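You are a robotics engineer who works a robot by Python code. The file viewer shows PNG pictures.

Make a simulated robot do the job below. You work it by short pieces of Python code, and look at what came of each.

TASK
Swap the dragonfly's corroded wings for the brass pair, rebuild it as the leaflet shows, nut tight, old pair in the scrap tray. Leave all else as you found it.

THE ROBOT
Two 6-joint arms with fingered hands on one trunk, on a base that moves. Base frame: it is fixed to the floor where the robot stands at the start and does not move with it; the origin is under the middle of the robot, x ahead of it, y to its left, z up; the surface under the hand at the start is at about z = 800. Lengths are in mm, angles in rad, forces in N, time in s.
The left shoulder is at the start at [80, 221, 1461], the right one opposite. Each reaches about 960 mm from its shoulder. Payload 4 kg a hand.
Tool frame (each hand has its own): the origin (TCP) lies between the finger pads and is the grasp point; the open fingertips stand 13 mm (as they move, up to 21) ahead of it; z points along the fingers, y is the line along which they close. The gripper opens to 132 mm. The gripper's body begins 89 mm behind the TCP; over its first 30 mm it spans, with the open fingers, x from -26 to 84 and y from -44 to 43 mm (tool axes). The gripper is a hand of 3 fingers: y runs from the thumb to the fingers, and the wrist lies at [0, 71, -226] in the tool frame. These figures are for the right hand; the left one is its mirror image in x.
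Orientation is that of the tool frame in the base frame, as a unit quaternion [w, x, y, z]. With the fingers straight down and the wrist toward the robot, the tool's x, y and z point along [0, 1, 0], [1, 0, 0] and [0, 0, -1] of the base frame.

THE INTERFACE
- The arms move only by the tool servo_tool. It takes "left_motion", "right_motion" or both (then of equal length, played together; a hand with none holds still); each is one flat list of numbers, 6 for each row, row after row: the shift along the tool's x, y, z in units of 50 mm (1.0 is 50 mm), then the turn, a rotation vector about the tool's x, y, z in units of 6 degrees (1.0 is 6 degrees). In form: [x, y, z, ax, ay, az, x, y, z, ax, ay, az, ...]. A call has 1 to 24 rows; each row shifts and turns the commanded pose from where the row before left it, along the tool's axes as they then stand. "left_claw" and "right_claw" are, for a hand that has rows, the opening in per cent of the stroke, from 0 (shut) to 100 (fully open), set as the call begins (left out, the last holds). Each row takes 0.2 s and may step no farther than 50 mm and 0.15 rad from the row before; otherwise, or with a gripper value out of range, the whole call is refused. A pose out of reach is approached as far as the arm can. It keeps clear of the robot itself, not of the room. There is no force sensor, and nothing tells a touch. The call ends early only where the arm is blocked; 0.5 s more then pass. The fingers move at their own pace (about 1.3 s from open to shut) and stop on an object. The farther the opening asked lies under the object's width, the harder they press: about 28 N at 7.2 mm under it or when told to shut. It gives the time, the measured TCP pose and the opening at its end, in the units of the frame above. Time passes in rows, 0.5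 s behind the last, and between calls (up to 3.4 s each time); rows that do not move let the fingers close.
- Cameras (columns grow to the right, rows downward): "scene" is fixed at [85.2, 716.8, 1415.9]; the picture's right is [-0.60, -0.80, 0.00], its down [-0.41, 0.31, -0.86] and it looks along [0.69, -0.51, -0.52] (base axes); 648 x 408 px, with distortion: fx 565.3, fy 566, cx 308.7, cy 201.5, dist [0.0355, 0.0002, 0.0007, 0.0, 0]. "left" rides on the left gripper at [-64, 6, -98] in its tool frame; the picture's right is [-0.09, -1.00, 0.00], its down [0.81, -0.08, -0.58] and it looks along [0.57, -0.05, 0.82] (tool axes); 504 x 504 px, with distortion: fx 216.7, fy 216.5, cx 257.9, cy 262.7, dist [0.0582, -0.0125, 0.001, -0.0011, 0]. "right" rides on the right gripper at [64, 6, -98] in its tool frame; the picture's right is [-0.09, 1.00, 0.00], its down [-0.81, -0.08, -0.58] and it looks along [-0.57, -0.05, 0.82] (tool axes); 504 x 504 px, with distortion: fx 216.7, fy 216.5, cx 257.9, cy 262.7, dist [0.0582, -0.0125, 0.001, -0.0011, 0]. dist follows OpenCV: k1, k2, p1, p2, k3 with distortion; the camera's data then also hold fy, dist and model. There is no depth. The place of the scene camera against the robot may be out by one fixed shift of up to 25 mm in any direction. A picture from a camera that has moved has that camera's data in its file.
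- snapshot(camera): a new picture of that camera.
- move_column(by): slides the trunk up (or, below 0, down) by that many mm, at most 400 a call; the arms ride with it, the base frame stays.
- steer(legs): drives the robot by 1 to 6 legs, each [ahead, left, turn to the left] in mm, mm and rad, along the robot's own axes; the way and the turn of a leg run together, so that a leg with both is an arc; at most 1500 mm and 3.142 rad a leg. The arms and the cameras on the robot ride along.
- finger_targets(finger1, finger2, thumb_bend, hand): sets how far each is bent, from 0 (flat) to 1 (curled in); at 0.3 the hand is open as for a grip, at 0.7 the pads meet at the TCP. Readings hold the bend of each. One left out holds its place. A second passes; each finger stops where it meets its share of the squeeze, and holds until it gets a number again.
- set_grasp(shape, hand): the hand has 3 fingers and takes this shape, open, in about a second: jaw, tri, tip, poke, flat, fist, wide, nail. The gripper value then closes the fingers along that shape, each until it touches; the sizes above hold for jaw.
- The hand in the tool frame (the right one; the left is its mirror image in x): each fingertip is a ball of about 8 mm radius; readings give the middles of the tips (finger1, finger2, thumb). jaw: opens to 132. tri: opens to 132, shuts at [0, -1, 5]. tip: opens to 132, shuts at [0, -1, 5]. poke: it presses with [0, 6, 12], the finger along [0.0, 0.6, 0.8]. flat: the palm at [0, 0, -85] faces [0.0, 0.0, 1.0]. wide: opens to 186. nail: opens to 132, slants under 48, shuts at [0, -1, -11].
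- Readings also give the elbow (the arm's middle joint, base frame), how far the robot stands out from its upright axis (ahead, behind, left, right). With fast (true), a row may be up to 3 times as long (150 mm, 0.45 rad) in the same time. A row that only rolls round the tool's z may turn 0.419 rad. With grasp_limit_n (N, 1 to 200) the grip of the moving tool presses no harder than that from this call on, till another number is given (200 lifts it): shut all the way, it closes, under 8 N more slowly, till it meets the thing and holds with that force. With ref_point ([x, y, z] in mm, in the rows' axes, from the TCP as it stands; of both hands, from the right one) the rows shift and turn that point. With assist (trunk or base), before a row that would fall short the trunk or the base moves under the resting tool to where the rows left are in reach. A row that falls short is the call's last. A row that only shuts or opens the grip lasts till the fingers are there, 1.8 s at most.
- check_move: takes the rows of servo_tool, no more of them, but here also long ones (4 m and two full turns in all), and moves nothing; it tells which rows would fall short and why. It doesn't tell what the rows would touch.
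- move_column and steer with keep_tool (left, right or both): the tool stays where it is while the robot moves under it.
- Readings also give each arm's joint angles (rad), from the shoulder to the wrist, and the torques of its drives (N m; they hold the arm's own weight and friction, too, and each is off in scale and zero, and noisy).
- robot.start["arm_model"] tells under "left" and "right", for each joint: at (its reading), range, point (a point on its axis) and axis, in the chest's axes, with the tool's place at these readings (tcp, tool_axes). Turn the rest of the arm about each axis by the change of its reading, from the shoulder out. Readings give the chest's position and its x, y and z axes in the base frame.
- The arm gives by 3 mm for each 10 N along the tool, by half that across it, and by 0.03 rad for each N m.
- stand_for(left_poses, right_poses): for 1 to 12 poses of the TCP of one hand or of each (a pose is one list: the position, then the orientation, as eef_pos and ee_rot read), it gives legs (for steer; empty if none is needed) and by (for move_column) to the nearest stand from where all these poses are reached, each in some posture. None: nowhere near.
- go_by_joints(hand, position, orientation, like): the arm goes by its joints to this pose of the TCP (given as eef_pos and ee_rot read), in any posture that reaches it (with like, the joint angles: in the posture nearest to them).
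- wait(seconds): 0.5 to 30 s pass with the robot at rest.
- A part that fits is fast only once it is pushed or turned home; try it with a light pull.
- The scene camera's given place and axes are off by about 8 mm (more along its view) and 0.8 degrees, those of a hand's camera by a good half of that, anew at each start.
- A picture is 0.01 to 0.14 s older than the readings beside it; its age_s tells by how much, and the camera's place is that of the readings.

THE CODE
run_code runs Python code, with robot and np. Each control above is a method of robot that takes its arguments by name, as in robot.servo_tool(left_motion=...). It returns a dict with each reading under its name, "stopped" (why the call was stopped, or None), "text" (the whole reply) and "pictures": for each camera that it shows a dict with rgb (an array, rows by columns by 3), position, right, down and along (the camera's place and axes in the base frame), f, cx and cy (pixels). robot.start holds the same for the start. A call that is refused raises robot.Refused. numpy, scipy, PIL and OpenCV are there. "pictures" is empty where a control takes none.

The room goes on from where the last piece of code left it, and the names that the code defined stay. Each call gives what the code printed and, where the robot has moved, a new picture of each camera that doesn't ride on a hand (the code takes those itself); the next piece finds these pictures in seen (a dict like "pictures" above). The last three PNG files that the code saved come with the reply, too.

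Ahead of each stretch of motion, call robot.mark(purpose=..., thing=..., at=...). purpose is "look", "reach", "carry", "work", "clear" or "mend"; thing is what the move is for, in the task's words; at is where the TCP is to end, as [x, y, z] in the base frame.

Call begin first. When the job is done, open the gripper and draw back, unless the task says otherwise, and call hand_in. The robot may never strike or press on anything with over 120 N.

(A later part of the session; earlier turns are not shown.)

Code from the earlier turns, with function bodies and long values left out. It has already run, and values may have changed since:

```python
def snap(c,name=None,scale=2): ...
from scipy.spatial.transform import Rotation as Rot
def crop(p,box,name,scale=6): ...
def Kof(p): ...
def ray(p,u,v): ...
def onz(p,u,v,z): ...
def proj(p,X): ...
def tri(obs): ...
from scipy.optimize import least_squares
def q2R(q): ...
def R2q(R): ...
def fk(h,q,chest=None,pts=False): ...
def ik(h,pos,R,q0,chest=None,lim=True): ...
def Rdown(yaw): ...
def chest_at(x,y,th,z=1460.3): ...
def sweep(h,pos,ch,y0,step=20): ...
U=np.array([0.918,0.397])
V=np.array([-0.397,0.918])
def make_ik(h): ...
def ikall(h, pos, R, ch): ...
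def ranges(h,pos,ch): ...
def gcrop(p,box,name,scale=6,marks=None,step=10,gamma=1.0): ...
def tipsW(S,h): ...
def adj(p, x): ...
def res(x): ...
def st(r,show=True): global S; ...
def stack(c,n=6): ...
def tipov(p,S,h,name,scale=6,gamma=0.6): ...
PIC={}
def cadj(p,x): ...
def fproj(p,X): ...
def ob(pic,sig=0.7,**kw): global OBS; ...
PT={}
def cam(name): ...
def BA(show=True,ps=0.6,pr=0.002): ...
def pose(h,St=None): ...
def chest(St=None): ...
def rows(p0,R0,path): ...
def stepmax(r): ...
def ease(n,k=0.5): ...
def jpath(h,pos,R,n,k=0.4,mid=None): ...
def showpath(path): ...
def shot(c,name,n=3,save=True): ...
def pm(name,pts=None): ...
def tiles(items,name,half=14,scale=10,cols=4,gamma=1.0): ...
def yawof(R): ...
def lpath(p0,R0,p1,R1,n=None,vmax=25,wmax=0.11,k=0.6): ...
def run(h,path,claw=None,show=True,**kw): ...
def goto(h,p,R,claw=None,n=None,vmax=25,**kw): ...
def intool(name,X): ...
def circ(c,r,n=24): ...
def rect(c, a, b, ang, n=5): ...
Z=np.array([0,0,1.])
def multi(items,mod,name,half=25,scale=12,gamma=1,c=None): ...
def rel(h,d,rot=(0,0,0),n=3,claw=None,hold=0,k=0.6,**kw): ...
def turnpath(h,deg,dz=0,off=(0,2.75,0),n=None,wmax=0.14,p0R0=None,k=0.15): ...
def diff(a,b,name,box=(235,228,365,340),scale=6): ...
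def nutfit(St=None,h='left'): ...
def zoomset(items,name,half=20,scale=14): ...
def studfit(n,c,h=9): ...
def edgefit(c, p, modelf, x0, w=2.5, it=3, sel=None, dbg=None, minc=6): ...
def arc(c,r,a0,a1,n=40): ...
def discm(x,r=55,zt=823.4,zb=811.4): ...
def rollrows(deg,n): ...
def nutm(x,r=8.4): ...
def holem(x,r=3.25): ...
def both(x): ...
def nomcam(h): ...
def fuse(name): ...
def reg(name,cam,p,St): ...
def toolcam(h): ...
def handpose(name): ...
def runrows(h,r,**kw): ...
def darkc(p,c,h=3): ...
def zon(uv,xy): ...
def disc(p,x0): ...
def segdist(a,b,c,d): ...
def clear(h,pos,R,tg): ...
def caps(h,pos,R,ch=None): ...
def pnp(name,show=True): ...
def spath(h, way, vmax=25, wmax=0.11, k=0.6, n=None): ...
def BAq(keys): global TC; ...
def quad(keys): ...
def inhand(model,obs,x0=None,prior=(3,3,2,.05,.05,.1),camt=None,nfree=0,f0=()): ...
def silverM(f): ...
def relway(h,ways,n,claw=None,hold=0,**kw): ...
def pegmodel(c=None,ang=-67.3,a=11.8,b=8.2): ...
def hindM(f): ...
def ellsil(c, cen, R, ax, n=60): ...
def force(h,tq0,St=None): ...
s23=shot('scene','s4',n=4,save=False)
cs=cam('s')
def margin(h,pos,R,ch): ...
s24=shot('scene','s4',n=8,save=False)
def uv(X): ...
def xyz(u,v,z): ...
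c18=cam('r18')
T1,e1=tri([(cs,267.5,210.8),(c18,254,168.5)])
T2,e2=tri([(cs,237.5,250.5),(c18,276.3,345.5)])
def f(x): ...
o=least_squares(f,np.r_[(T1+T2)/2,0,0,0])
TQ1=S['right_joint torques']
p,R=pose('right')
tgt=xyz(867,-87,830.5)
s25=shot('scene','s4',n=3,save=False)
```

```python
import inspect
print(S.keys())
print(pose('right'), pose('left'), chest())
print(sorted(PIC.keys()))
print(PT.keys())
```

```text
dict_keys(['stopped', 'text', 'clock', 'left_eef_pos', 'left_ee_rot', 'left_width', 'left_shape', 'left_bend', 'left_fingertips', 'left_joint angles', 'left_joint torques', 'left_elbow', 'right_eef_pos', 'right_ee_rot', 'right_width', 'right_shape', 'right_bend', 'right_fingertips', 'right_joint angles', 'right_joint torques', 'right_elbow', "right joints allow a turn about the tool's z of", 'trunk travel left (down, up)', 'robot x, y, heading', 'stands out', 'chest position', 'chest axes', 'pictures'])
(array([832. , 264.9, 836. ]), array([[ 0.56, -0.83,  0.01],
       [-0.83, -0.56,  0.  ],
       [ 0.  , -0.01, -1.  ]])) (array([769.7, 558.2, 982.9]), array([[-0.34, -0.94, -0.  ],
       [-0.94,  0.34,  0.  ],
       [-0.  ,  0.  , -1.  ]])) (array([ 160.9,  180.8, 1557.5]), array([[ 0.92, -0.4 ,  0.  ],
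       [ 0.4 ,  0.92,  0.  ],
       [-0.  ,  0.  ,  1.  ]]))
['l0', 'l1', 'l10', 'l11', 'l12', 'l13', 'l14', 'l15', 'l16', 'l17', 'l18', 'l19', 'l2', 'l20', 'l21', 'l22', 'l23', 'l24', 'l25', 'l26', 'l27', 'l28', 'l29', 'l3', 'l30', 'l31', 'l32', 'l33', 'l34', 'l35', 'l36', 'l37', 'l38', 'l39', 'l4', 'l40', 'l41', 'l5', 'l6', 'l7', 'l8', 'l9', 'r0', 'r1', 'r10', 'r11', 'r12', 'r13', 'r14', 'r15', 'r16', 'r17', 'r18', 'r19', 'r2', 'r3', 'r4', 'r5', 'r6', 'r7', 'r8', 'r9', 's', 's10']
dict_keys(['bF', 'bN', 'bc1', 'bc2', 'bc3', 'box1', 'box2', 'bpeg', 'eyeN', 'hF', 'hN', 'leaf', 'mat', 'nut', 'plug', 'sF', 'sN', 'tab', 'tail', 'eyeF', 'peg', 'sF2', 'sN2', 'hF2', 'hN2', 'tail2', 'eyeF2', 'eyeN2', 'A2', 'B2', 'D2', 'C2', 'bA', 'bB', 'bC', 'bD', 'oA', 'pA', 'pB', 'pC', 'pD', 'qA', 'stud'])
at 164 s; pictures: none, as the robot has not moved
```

```python
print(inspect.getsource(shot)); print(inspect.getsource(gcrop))
p=shot('right','r20',4,False) if True else None
q=shot('scene','s20',4,False)
gcrop(PIC['r20']['p'],(0,0,504,504),'a',2,None,step=50)
gcrop(PIC['s20']['p'],(0,0,648,408),'b',2,None,step=50)
print(force('right',TQ1))
```

```text
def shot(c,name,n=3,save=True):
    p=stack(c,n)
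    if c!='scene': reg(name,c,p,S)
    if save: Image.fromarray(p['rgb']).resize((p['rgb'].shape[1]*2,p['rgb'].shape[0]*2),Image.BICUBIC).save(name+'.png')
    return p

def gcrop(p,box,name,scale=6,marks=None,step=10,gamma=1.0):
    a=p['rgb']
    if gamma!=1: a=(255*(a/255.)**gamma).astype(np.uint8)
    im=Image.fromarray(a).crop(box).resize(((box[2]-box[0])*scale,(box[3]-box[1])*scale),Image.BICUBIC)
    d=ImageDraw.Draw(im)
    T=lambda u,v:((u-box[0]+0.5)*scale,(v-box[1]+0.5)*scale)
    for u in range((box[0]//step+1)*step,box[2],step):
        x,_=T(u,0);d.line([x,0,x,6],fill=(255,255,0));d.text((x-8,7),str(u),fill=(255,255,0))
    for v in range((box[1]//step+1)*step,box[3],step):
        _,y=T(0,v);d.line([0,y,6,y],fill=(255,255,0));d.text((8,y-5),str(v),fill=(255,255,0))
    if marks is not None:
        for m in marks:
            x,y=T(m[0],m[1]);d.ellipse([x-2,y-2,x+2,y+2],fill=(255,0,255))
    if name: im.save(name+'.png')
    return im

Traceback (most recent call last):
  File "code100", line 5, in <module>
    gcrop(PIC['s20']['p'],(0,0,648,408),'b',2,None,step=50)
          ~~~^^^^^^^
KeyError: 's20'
at 164 s; pictures: a.png
```

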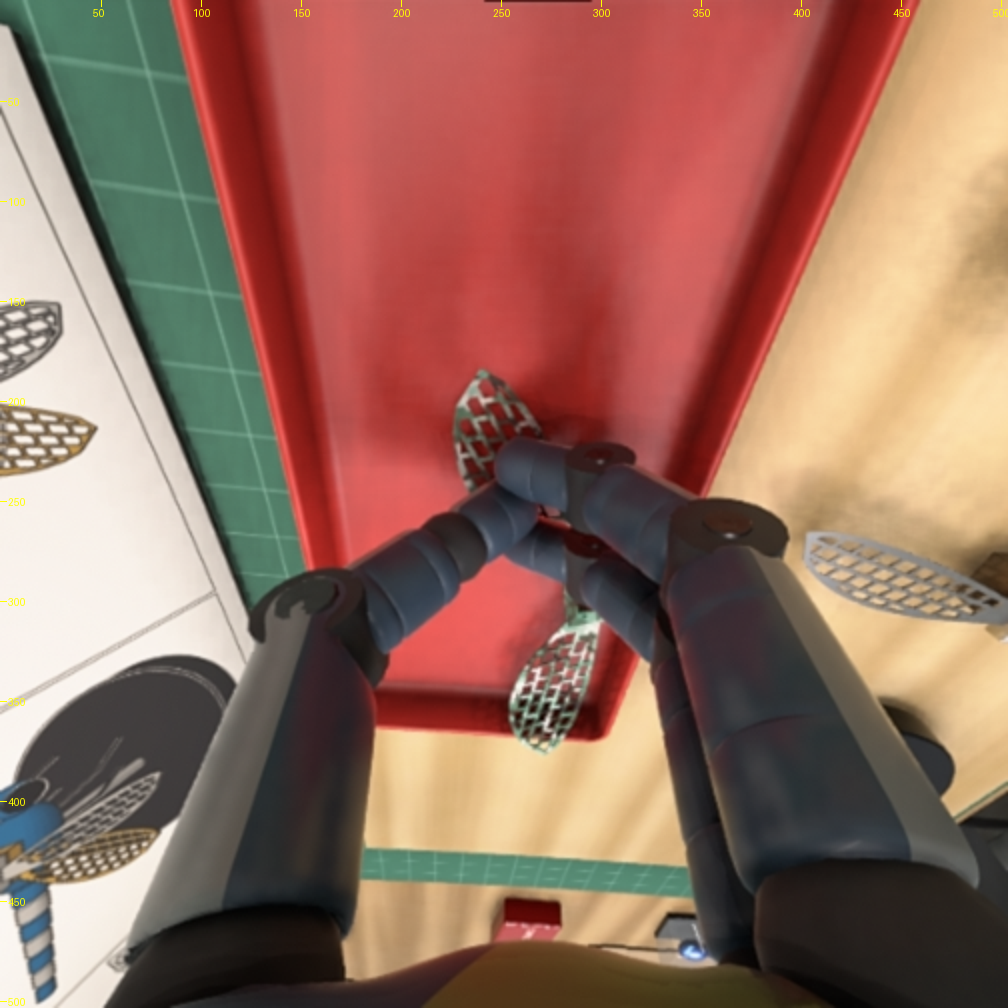

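```python
gcrop(q,(0,0,648,408),'b',2,None,step=50)
print(force('right',TQ1)); print(uv(pose('right')[0]), S['right_fingertips'])
print(S['trunk travel left (down, up)'])
```

```text
(array([-1.8 , -1.14, -4.77]), array([-0.07,  2.18,  4.75]))
[868.9 -87.1 836. ] [[11.8, 1.6, 4.0], [-12.6, 1.5, 3.4], [0.0, -4.3, 1.8]]
[-811.0, 29.0]
at 164 s; pictures: b.png
```

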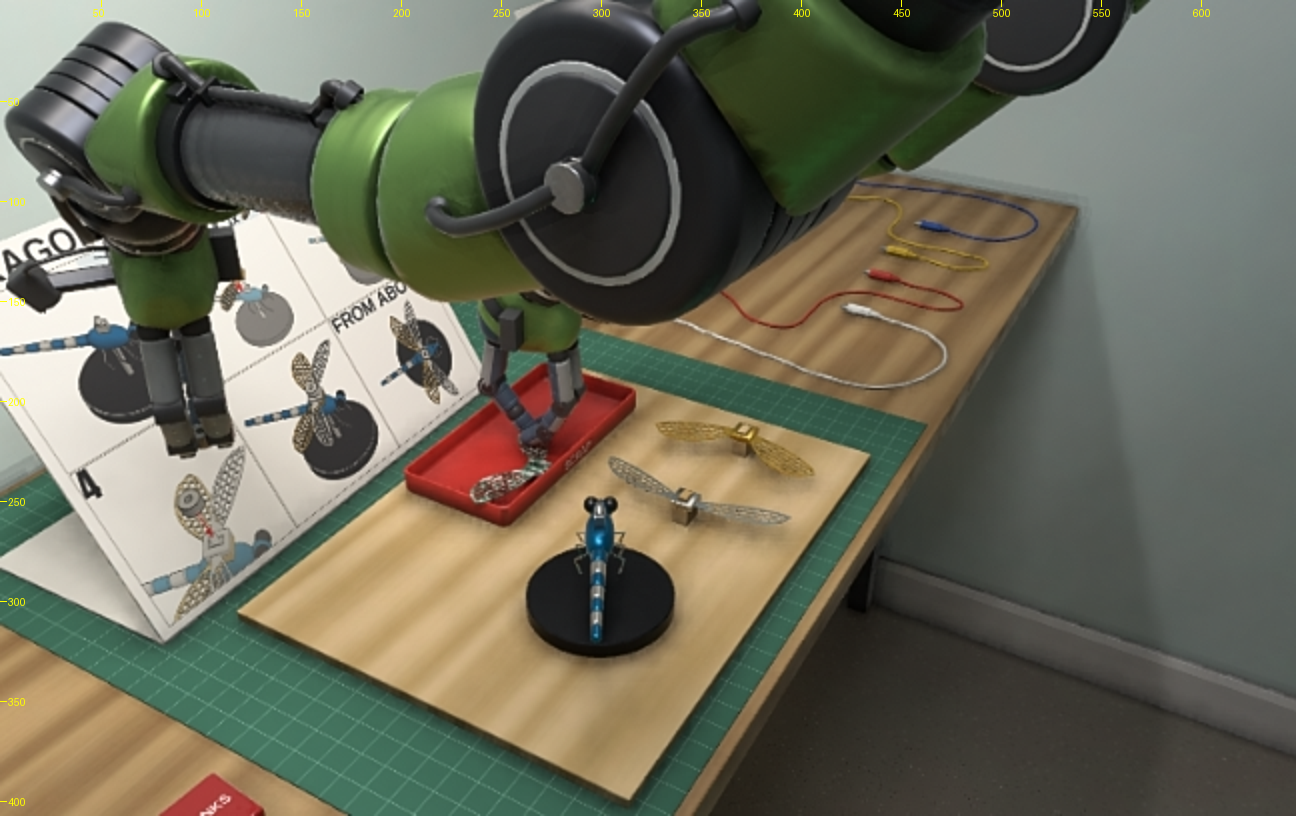

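```python
p,R=pose('right'); u0=uv(p)
tg=xyz(u0[0]+8,u0[1]-35,826.5)
robot.mark(purpose='mend',thing='old wings in the scrap tray',at=[float(x) for x in tg])
path=spath('right',[(xyz(u0[0]+1,u0[1]-4,831.5),R),(xyz(u0[0]+4,u0[1]-18,828.5),R),(tg,R)],n=7)
run('right',path)
print(force('right',TQ1))
p=shot('right','r21',3,False);q=shot('scene','s21',3,False)
gcrop(p,(0,0,504,504),'a',2,None,step=50)
gcrop(q,(180,150,360,290),'b',6,None,step=20)
```

```text
t 165.9 None right [856.8 237.3 828. ] err [3.62 1.34 1.5 ] rot err [ 0.46 -0.11  0.  ] yaw -146.1 w 0.0 q [0.042, 0.604, 0.0, 0.391, 0.48, -0.328, 2.519] tips [[11.8, 1.6, 4.0], [-11.7, 0.7, 1.6], [0.0, -2.7, 2.0]] tq [2.98, 8.48, 0.72, 1.4, -0.74, -0.34, 0.14]
(array([  0.15,  -3.84, -15.77]), array([ 3.33,  2.27, 15.72]))
at 166 s; pictures: scene, a.png, b.png
```

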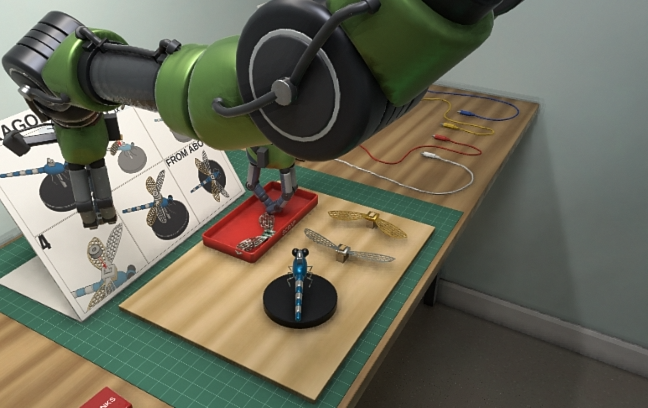

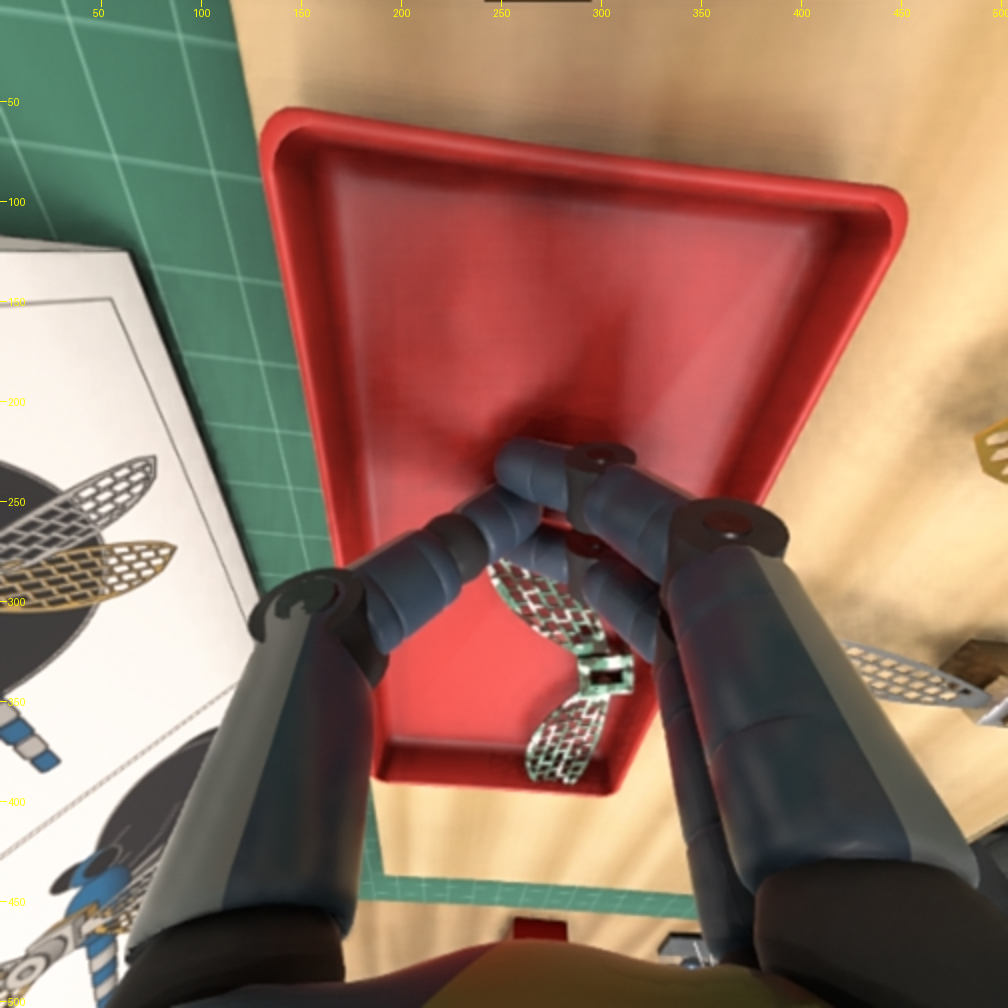

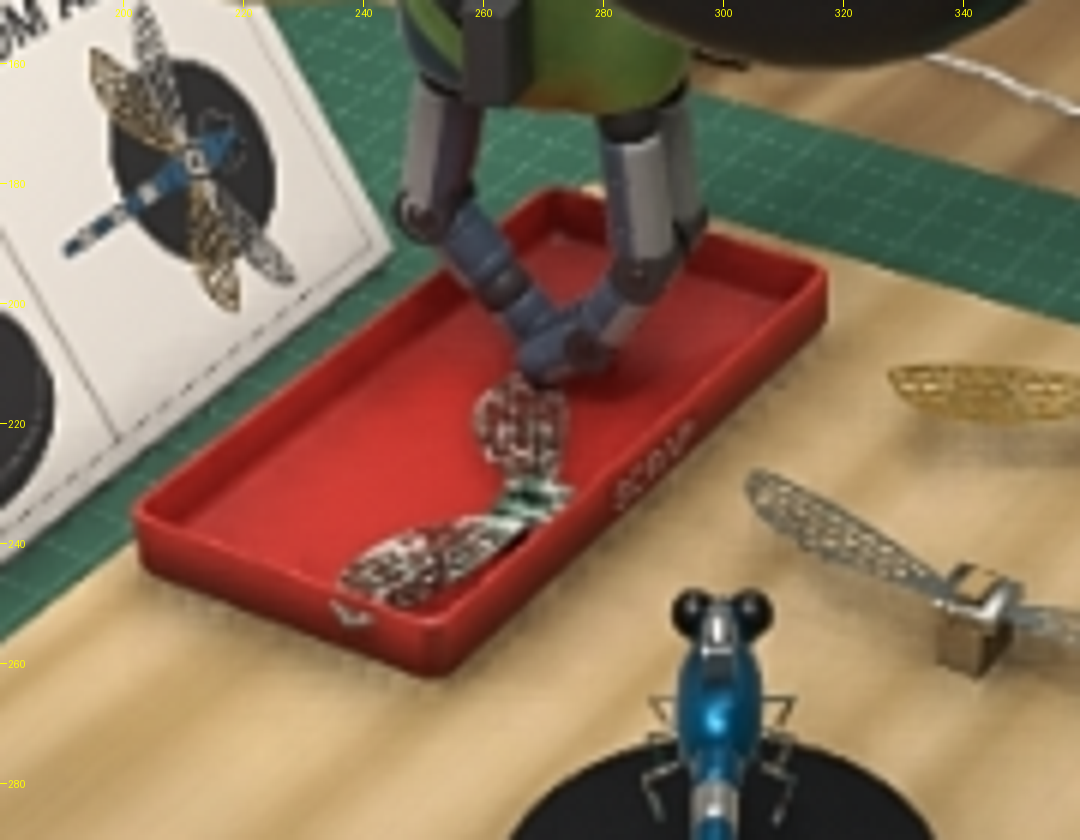

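```python
gcrop(PIC['r21']['p'],(230,260,340,410),'a',7,None,step=10)
gcrop(q,(225,200,290,265),'b',15,None,step=5)
s21=q
```

```text
at 166 s; pictures: a.png, b.png
```

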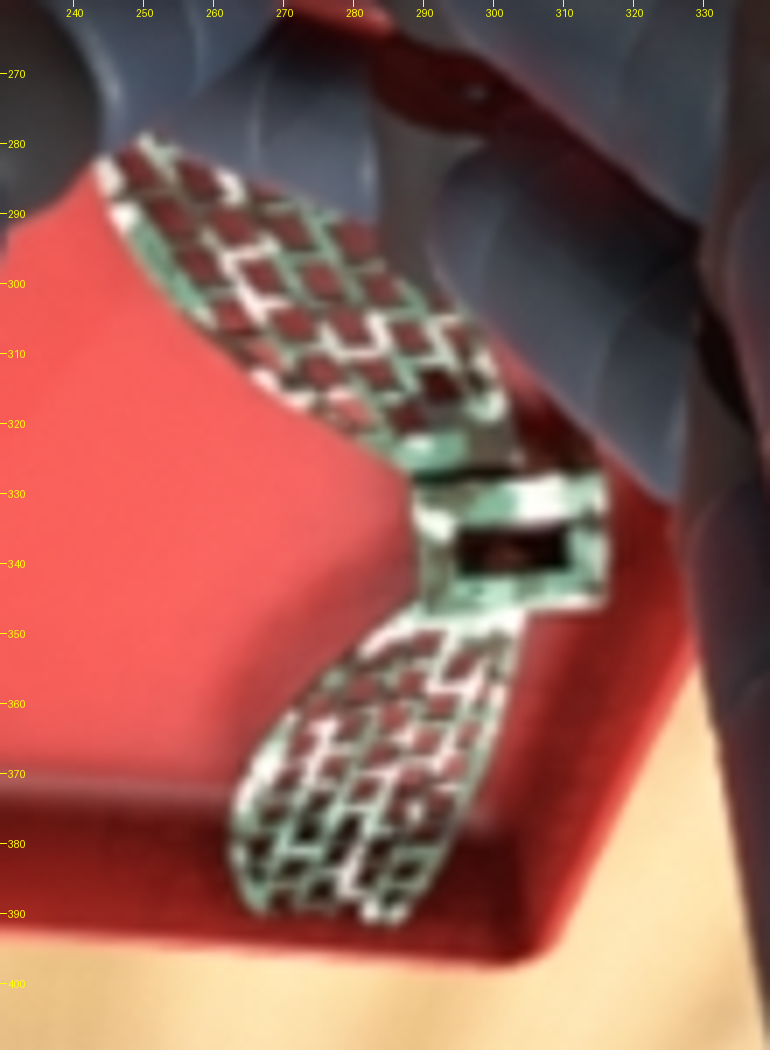

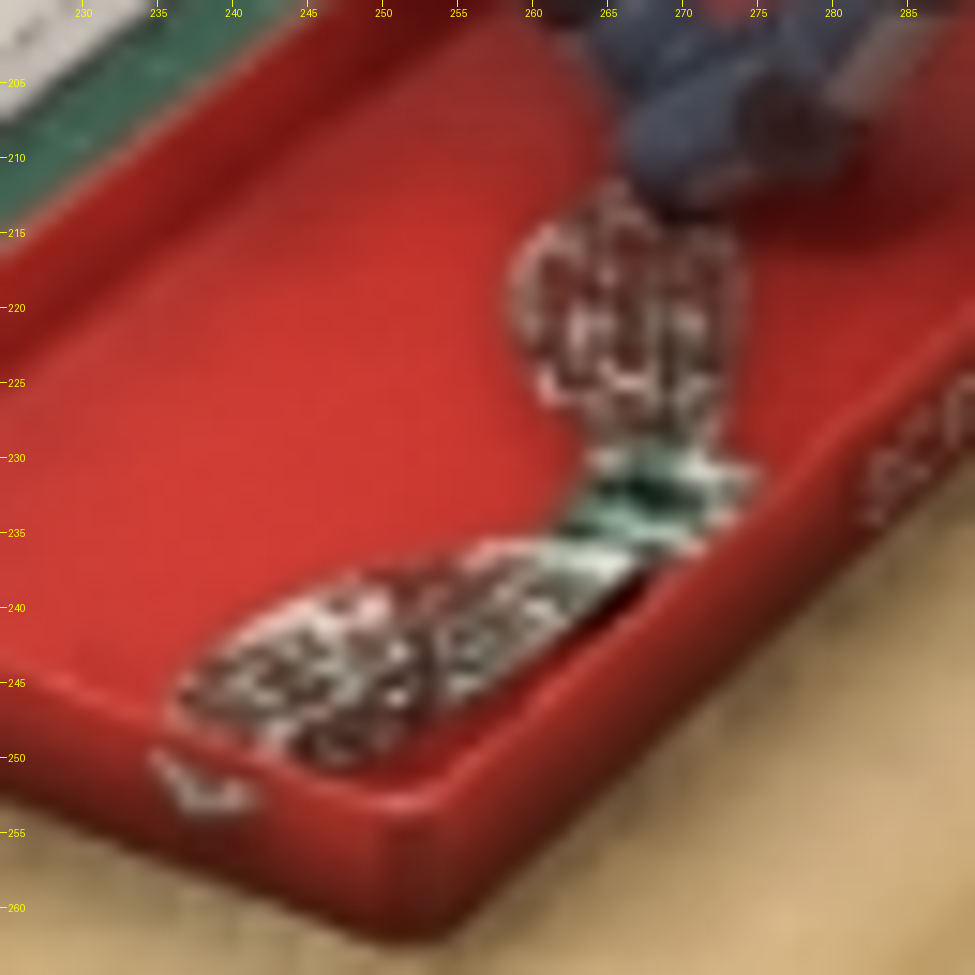

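```python
c=cam('r21')
for a,b in [((288.5,328),(264.3,229)),((316.3,327.5),(275,230.8)),((316.3,346),(271.5,236.5)),((289.5,348.3),(261,234.5))]:
    X,e=tri([(c,*a),(cs,*b)]);print(uv(X),np.round(e,1))
for z in [826,828,830]: print('tip',uv(onz(cs,236.8,253.3,z)))
for z in [816,818]: print('Ftip',uv(onz(cs,266,211.5,z)))
# rim
for px in [(251.5,252.8),(203,235),(317,195),(273,181.5)]: print('rim',uv(onz(cs,*px,832)))
p,R=pose('right')
for t in S['right_fingertips']: print('tip',uv(p+R@np.array(t)))
# earlier picture r20 hub? 
c0=cam('r20');print('F tip r20',uv(onz(c0,240.5,185,816.5)),'N tip r20',uv(onz(c0,272,376,833)))
```

```text
[853.7 -58.3 823.3] [0.3 0.3]
[834.  -62.1 823.9] [0. 0.]
[829.2 -42.9 825.3] [0.4 0.4]
[848.7 -38.5 825.7] [0.9 0.9]
tip [852.4  26.2 826. ]
tip [850.7  28.3 828. ]
tip [849.1  30.4 830. ]
Ftip [ 889.2 -116.8  816. ]
Ftip [ 887.4 -114.2  818. ]
rim [827.2  19.5 832. ]
rim [928.4  18.7 832. ]
rim [ 821.8 -193.   832. ]
rim [ 923.3 -195.3  832. ]
tip [ 881.4 -134.2  823.9]
tip [ 878.  -110.9  826.4]
tip [ 883.4 -121.8  826. ]
F tip r20 [ 882.  -117.6  816.5] N tip r20 [846.   38.3 833. ]
at 166 s; pictures: none, as the robot has not moved
```

```python
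ch=chest()
H=xyz(841.5,-50.5,832)
for yaw in [-146,-120,-100,-85,-66,-56,-46]:
    R=Rdown(yaw)
    a=H-R@np.array([0,-25,0]); b=H-R@np.array([-12,25,0]); d=xyz(10,-35,0)-xyz(0,0,0)
    print(yaw,'thumb',uv(a),margin('right',a,R,ch),margin('right',a+d-Z*3,R,ch),'| f2',uv(b),margin('right',b,R,ch),margin('right',b+d-Z*3,R,ch))
for n in ['r10','r11','r12','r13','r14','r15','r16','r17','r18','r19']:
    d=PIC[n]; print(n,{k:(v if k not in('p',) else None) for k,v in d.items() if k in ('cam',)}, d['pose'][0], round(yawof(d['pose'][1]),1), [k for k in d.keys()])
```

```text
-146 thumb [816.9 -55.1 832. ] None [-0.04, 0.34, 0.0, 0.84, 0.2, -0.5, 2.86] | f2 [868.3 -57.7 832. ] [-0.1, 0.56, 0.0, 0.49, 0.16, -0.36, 2.93] None
-120 thumb [821.4 -65.4 832. ] [-0.03, 0.37, 0.0, 0.81, 0.62, -0.68, 2.14] [0.05, 0.42, 0.0, 0.72, 0.69, -0.69, 2.01] | f2 [868.7 -45.2 832. ] None None
-100 thumb [827.7 -71.4 832. ] [0.02, 0.48, 0.0, 0.63, 0.79, -0.87, 1.68] [0.09, 0.57, 0.0, 0.45, 0.85, -0.85, 1.54] | f2 [865.3 -36.2 832. ] None None
-85 thumb [833.6 -74.2 832. ] None None | f2 [860.8 -30.6 832. ] None None
-66 thumb [841.8 -75.5 832. ] None None | f2 [853.2 -25.4 832. ] None None
-56 thumb [846.1 -75.1 832. ] None None | f2 [848.7 -23.7 832. ] None None
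-46 thumb [850.3 -73.9 832. ] None None | f2 [843.9 -22.9 832. ] None None
r10 {'cam': 'right'} [671.49 222.46 835.34] -65.8 ['cam', 'p', 'S', 'p0', 'pose']
r11 {'cam': 'right'} [670.42 222.38 860.87] -65.9 ['cam', 'p', 'S', 'p0', 'pose']
r12 {'cam': 'right'} [625.04 342.82 921.65] -36.7 ['cam', 'p', 'S', 'p0', 'pose']
r13 {'cam': 'right'} [623.82 340.23 899.43] -36.7 ['cam', 'p', 'S', 'p0', 'pose']
r14 {'cam': 'right'} [626.39 343.49 898.97] -36.8 ['cam', 'p', 'S', 'p0', 'pose']
r15 {'cam': 'right'} [625.55 343.18 901.05] -36.8 ['cam', 'p', 'S', 'p0', 'pose']
r16 {'cam': 'right'} [624.55 342.73 907.17] -36.7 ['cam', 'p', 'S', 'p0', 'pose']
r17 {'cam': 'right'} [624.42 342.06 932.37] -36.7 ['cam', 'p', 'S', 'p0', 'pose']
r18 {'cam': 'right'} [837.44 269.59 864.13] -146.1 ['cam', 'p', 'S', 'p0', 'pose']
r19 {'cam': 'right'} [831.84 265.02 835.2 ] -146.1 ['cam', 'p', 'S', 'p0', 'pose']
at 166 s; pictures: none, as the robot has not moved
```

```python
p,R=pose('right'); R=Rdown(-146); u0=uv(p)
tg=xyz(850,-52,862)
robot.mark(purpose='mend',thing='old wings in the scrap tray',at=[float(x) for x in tg])
path=spath('right',[(xyz(u0[0]-2,u0[1]+1,842),R),(xyz(866,-95,858),R),(tg,R)],n=7)
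run('right',path)
st(robot.set_grasp(shape='poke',hand='right'),False);print(S['right_fingertips'],S['right_bend'],pose('right')[0])
TQ2=S['right_joint torques']
p=shot('right','r22',3,False);q=shot('scene','s22',3,False);s22=q
gcrop(p,(0,0,504,504),'a',2,None,step=50)
gcrop(q,(180,150,360,290),'b',6,None,step=20)
```

```text
t 167.8 None right [794.4 287.6 856.3] err [-6.28 -2.02 -5.7 ] rot err [-0.65  0.48  0.21] yaw -145.8 w 0.0 q [-0.112, 0.353, 0.0, 0.923, 0.077, -0.588, 3.014] tips [[11.8, 1.6, 4.0], [-12.2, 1.3, 4.1], [0.7, -3.5, 2.1]] tq [0.67, 15.39, -0.37, 8.68, 0.07, 0.53, 0.42]
[[11.7, 12.8, -20.8], [-12.1, 13.2, -20.8], [0.1, 26.0, -12.2]] [0.75, 0.75, 0.74] [794.4 287.3 856.1]
at 169 s; pictures: scene, a.png, b.png
```

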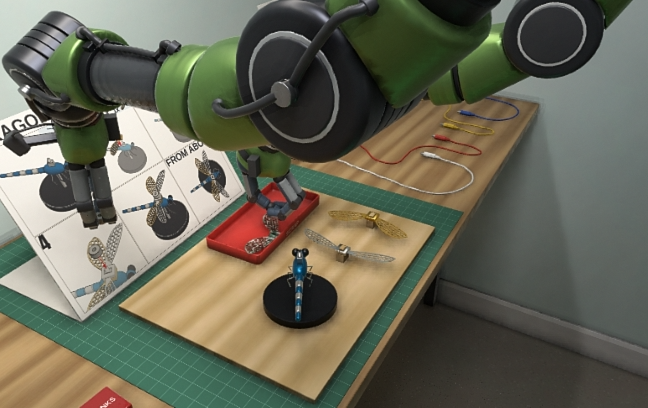

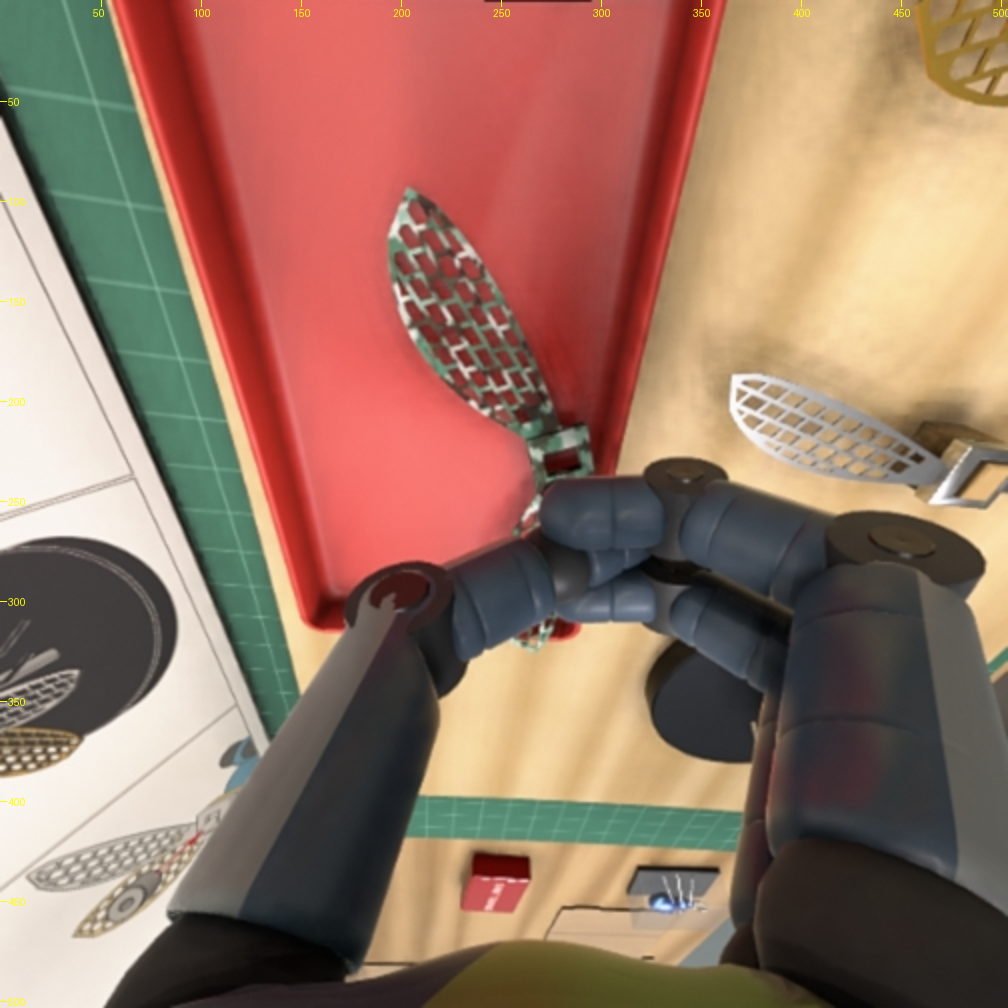

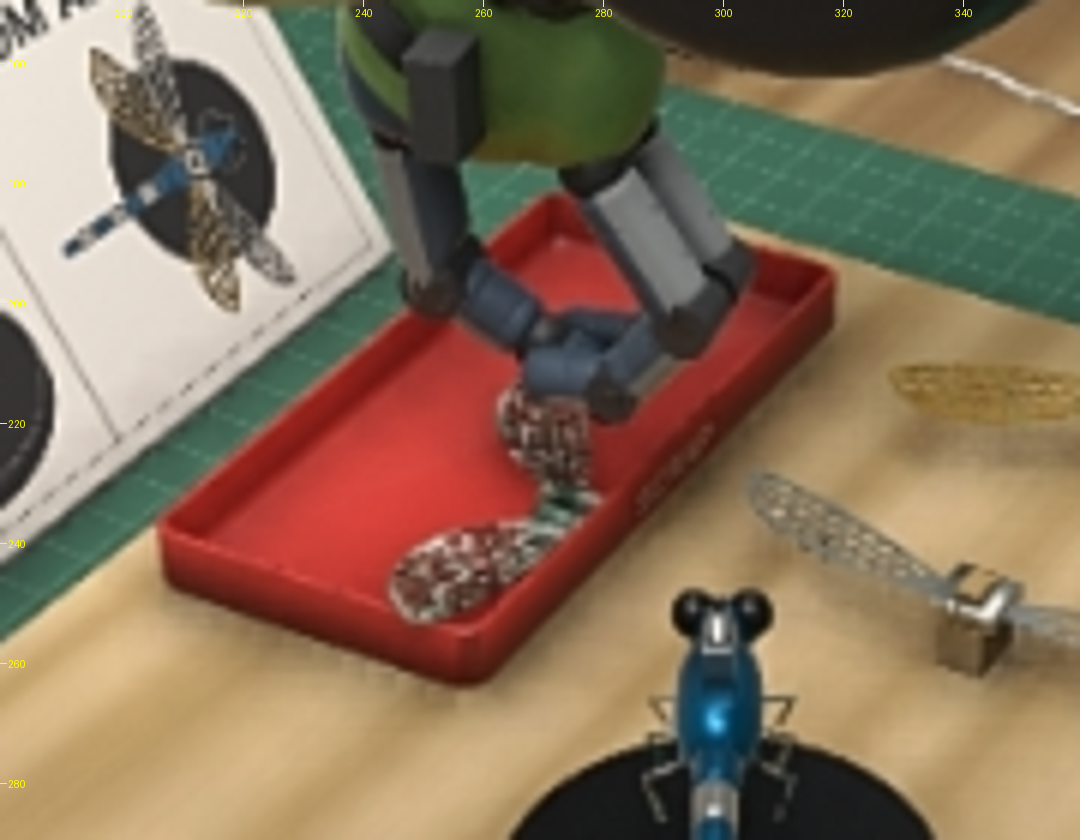

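```python
print(S['text'][:2500])
gcrop(PIC['r22']['p'],(200,170,400,340),'a',5,None,step=10,gamma=0.7)
gcrop(q,(235,165,315,245),'b',12,None,step=5,gamma=0.7)
```

```text
clock: 169.4
left_eef_pos: [771.4, 559.0, 983.2]
left_ee_rot: [0.0, -0.574, 0.819, 0.001]
left_width: 11.6
left_shape: jaw
left_bend: [0.67, 0.7, 0.67]
left_fingertips: [[-11.7, 13.2, 3.8], [12.1, 9.2, 4.1], [0.0, -11.1, 1.6]]
left_joint angles: [-0.119, 0.606, 0.0, 0.899, 0.482, -0.967, 2.335]
left_joint torques: [0.31, 15.76, 1.83, 6.11, 0.66, -0.01, -0.19]
left_elbow: [375.6, 483.1, 1269.3]
right_eef_pos: [794.4, 287.3, 856.1]
right_ee_rot: [0.007, 0.884, -0.467, -0.001]
right_width: 0.0
right_shape: poke
right_bend: [0.75, 0.75, 0.74]
right_fingertips: [[11.7, 12.8, -20.8], [-12.1, 13.2, -20.8], [0.1, 26.0, -12.2]]
right_joint angles: [-0.112, 0.353, 0.0, 0.923, 0.08, -0.59, 3.011]
right_joint torques: [0.45, 15.7, -0.13, 7.81, -0.09, 0.48, 0.51]
right_elbow: [462.1, 92.0, 1218.7]
trunk travel left (down, up): [-811.0, 29.0]
robot x, y, heading: [156.3, 175.2, 0.408]
stands out: [778.0, 290.0, 300.0, 300.0]
chest position: [161.9, 181.4, 1558.6]
chest axes: [[0.9169, 0.3992, -0.0033], [-0.3992, 0.9169, 0.0001], [0.003, 0.0013, 1.0]]
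at 169 s; pictures: a.png, b.png
```

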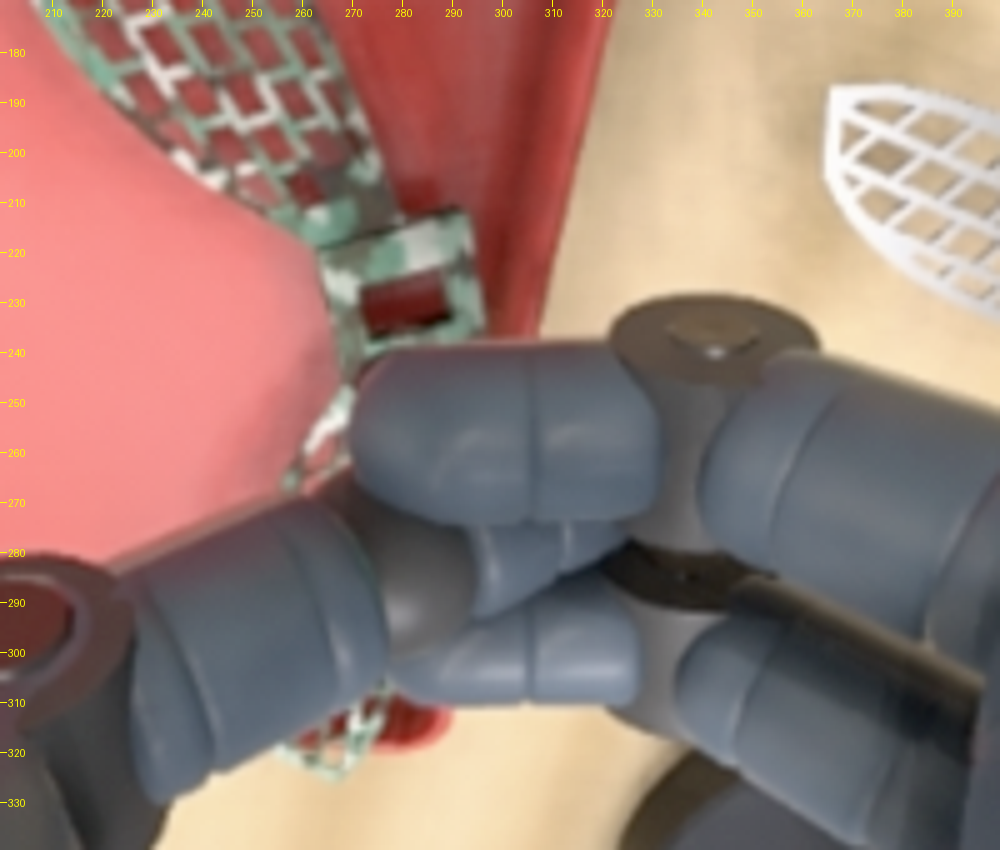

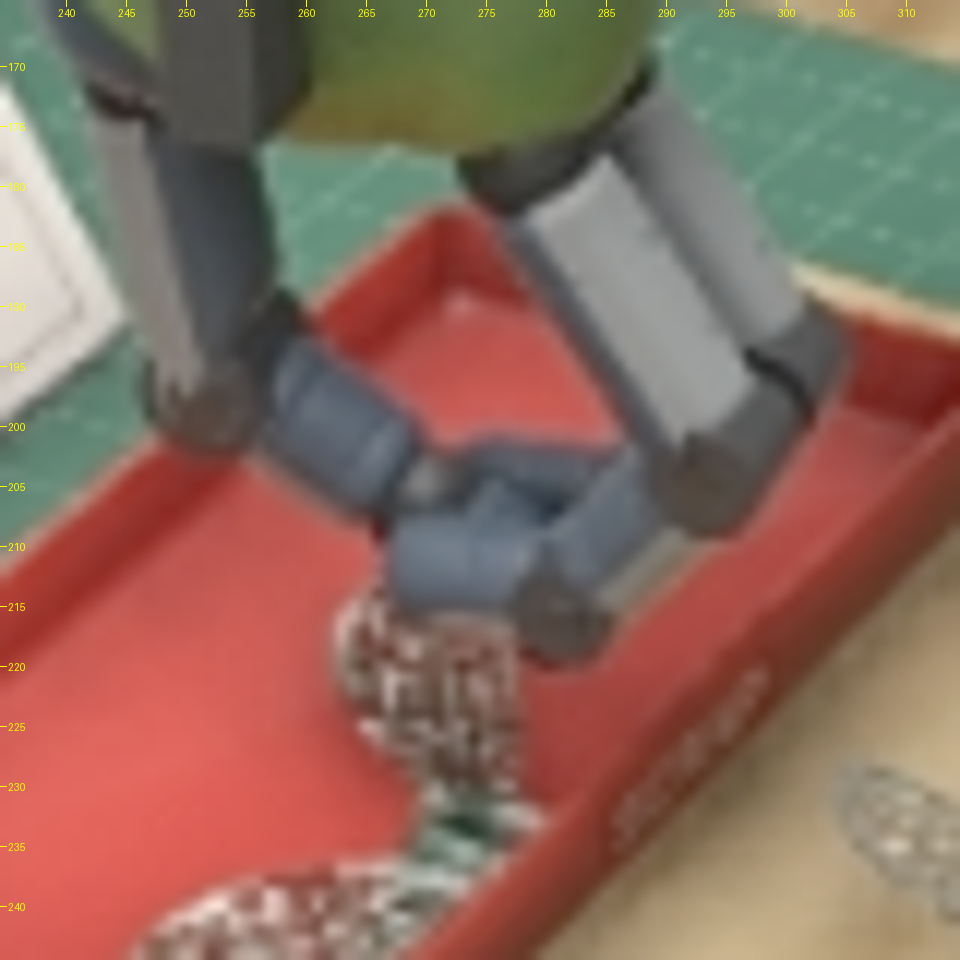

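```python
c=cam('r22')
for a,b in [((262.5,220),(269,230.5)),((293.5,211.5),(279.5,232.3)),((280.5,229.5),(272.8,233.6))]:
    X,e=tri([(c,*a),(cs,*b)]);print(uv(X),np.round(e,1))
Hh=X
print('F',uv(onz(c,204,94,817)),'N',uv(onz(c,266,325,832)))
for px in [(257,254.5),(206.5,237.5),(318,196),(273,181.5)]: print('rim',uv(onz(cs,*px,832)))
print('rim r',[uv(onz(c,*px,832)).tolist() for px in [(322,170),(307,235),(359,0),(290,315),(152,312),(56,0)]])
R=Rdown(-146)
tg=Hh+Z*(6.6+14)-R@np.array([0,1.2,5.6]);print(tg,uv(tg))
robot.mark(purpose='mend',thing='old wings in the scrap tray',at=[float(x) for x in tg])
path=lpath(*pose('right'),tg,R,3)
run('right',path+[path[-1]],claw=100)
p=shot('right','r23',3,False);q=shot('scene','s23',3,False)
gcrop(p,(150,130,400,380),'a',4,None,step=10,gamma=0.7)
gcrop(q,(180,150,360,290),'b',6,None,step=20)
```

```text
[842.5 -57.9 824.1] [1.1 1.1]
[824.  -64.4 822.8] [1.8 1.8]
[830.4 -52.4 825. ] [1.6 1.6]
F [ 876.9 -118.   817. ] N [828.6  33.  832. ]
rim [816.7  18.9 832. ]
rim [918.5  21.6 832. ]
rim [ 818.4 -190.7  832. ]
rim [ 923.3 -195.3  832. ]
rim r [[814.0, -92.6, 832.0], [813.0, -54.3, 832.0], [816.5, -149.7, 832.0], [810.4, 19.1, 832.0], [920.7, 24.3, 832.0], [925.3, -138.0, 832.0]]
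[783.88 282.11 851.18] [831.6 -52.2 851.2]
t 170.4 None right [785.  282.1 850.9] err [ 1.12 -0.01 -0.28] rot err [ 0.05 -0.15 -0.05] yaw -146.1 w 0.0 q [-0.112, 0.309, 0.0, 0.974, 0.08, -0.581, 3.019] tips [[12.5, 14.1, -22.2], [-12.8, 14.2, -21.9], [0.2, 25.8, -14.0]] tq [1.9, 14.26, 0.47, 9.46, -0.01, 0.64, 0.5]
at 170 s; pictures: scene, a.png, b.png
```

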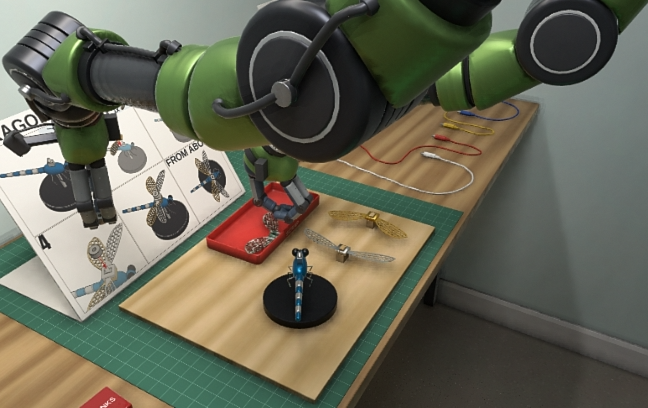

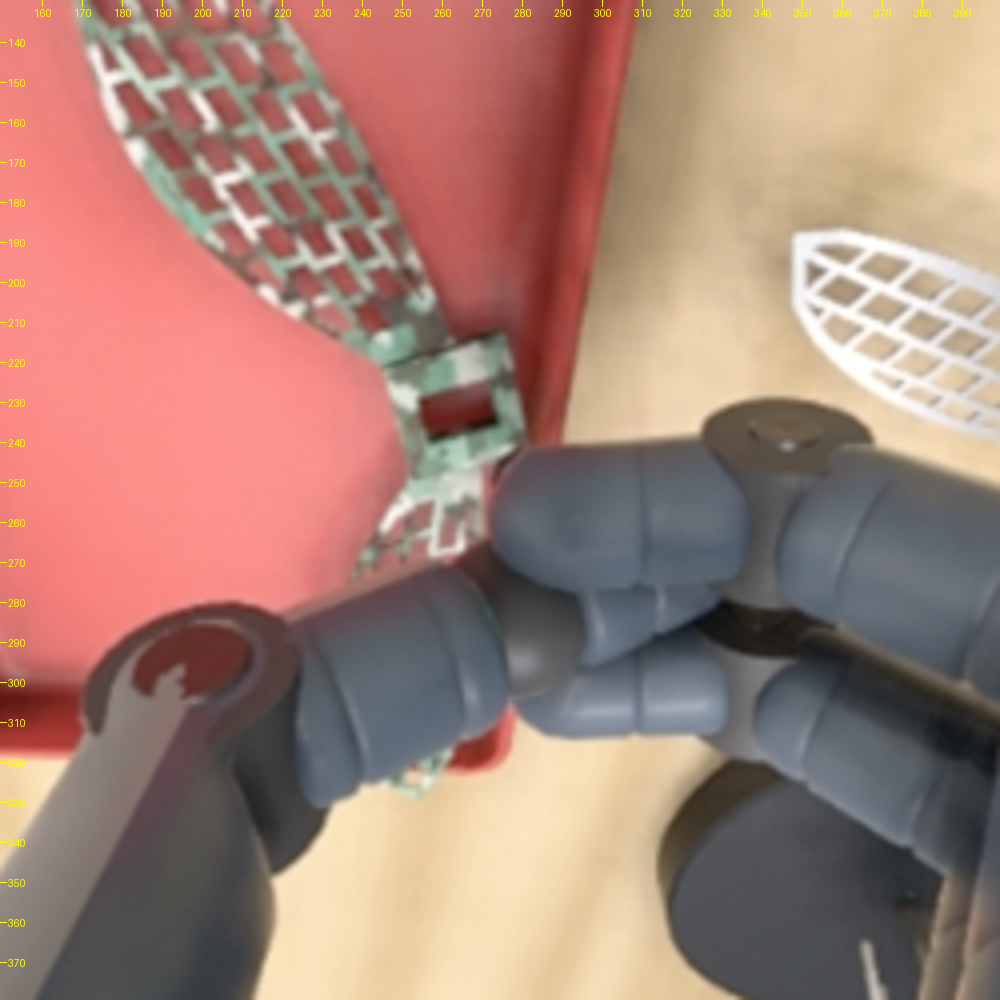

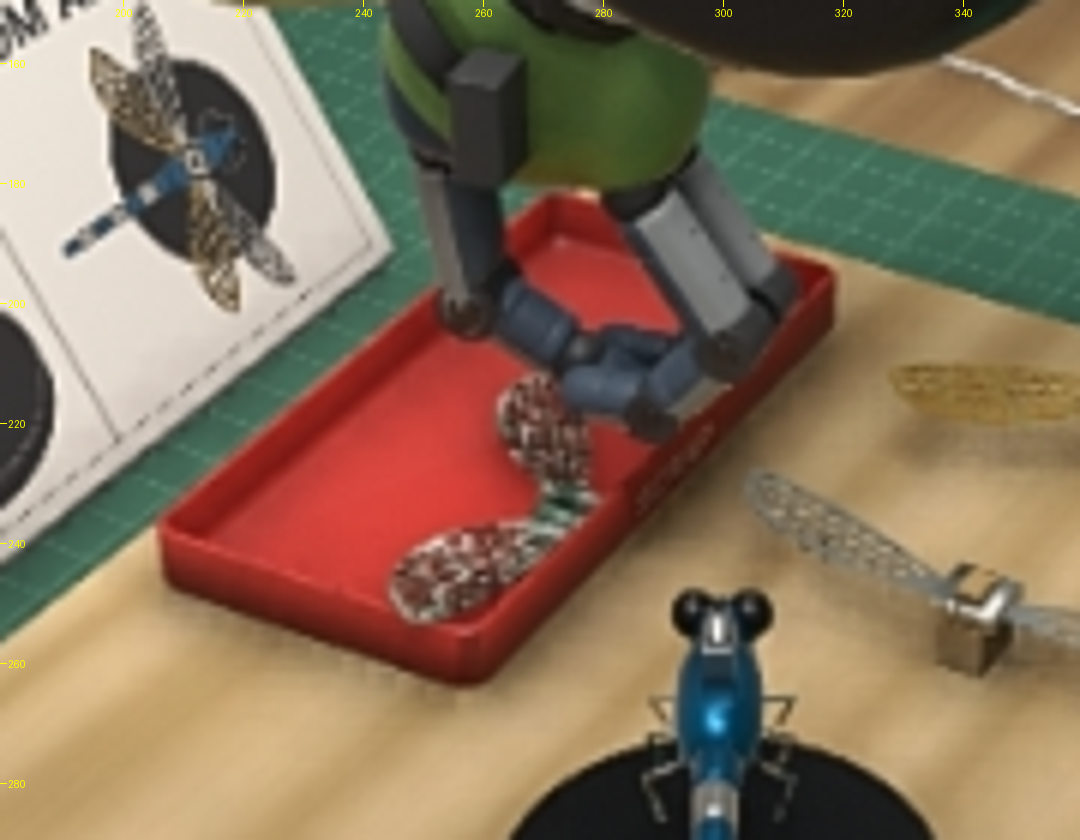

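```python
st(robot.finger_targets(thumb_bend=0.62,hand='right'),False);print(S['right_fingertips'],S['right_bend'],pose('right')[0],S['right_shape'])
p=shot('right','r24',3,False);q=shot('scene','s24',3,False)
gcrop(p,(150,130,400,380),'a',4,None,step=10,gamma=0.7)
gcrop(q,(180,150,360,290),'b',6,None,step=20)
```

```text
[[11.7, 14.4, -23.7], [-12.2, 15.0, -23.9], [0.3, 26.7, -16.4]] [0.75, 0.75, 0.83] [785.2 282.  850.8] fingers
at 171 s; pictures: scene, a.png, b.png
```

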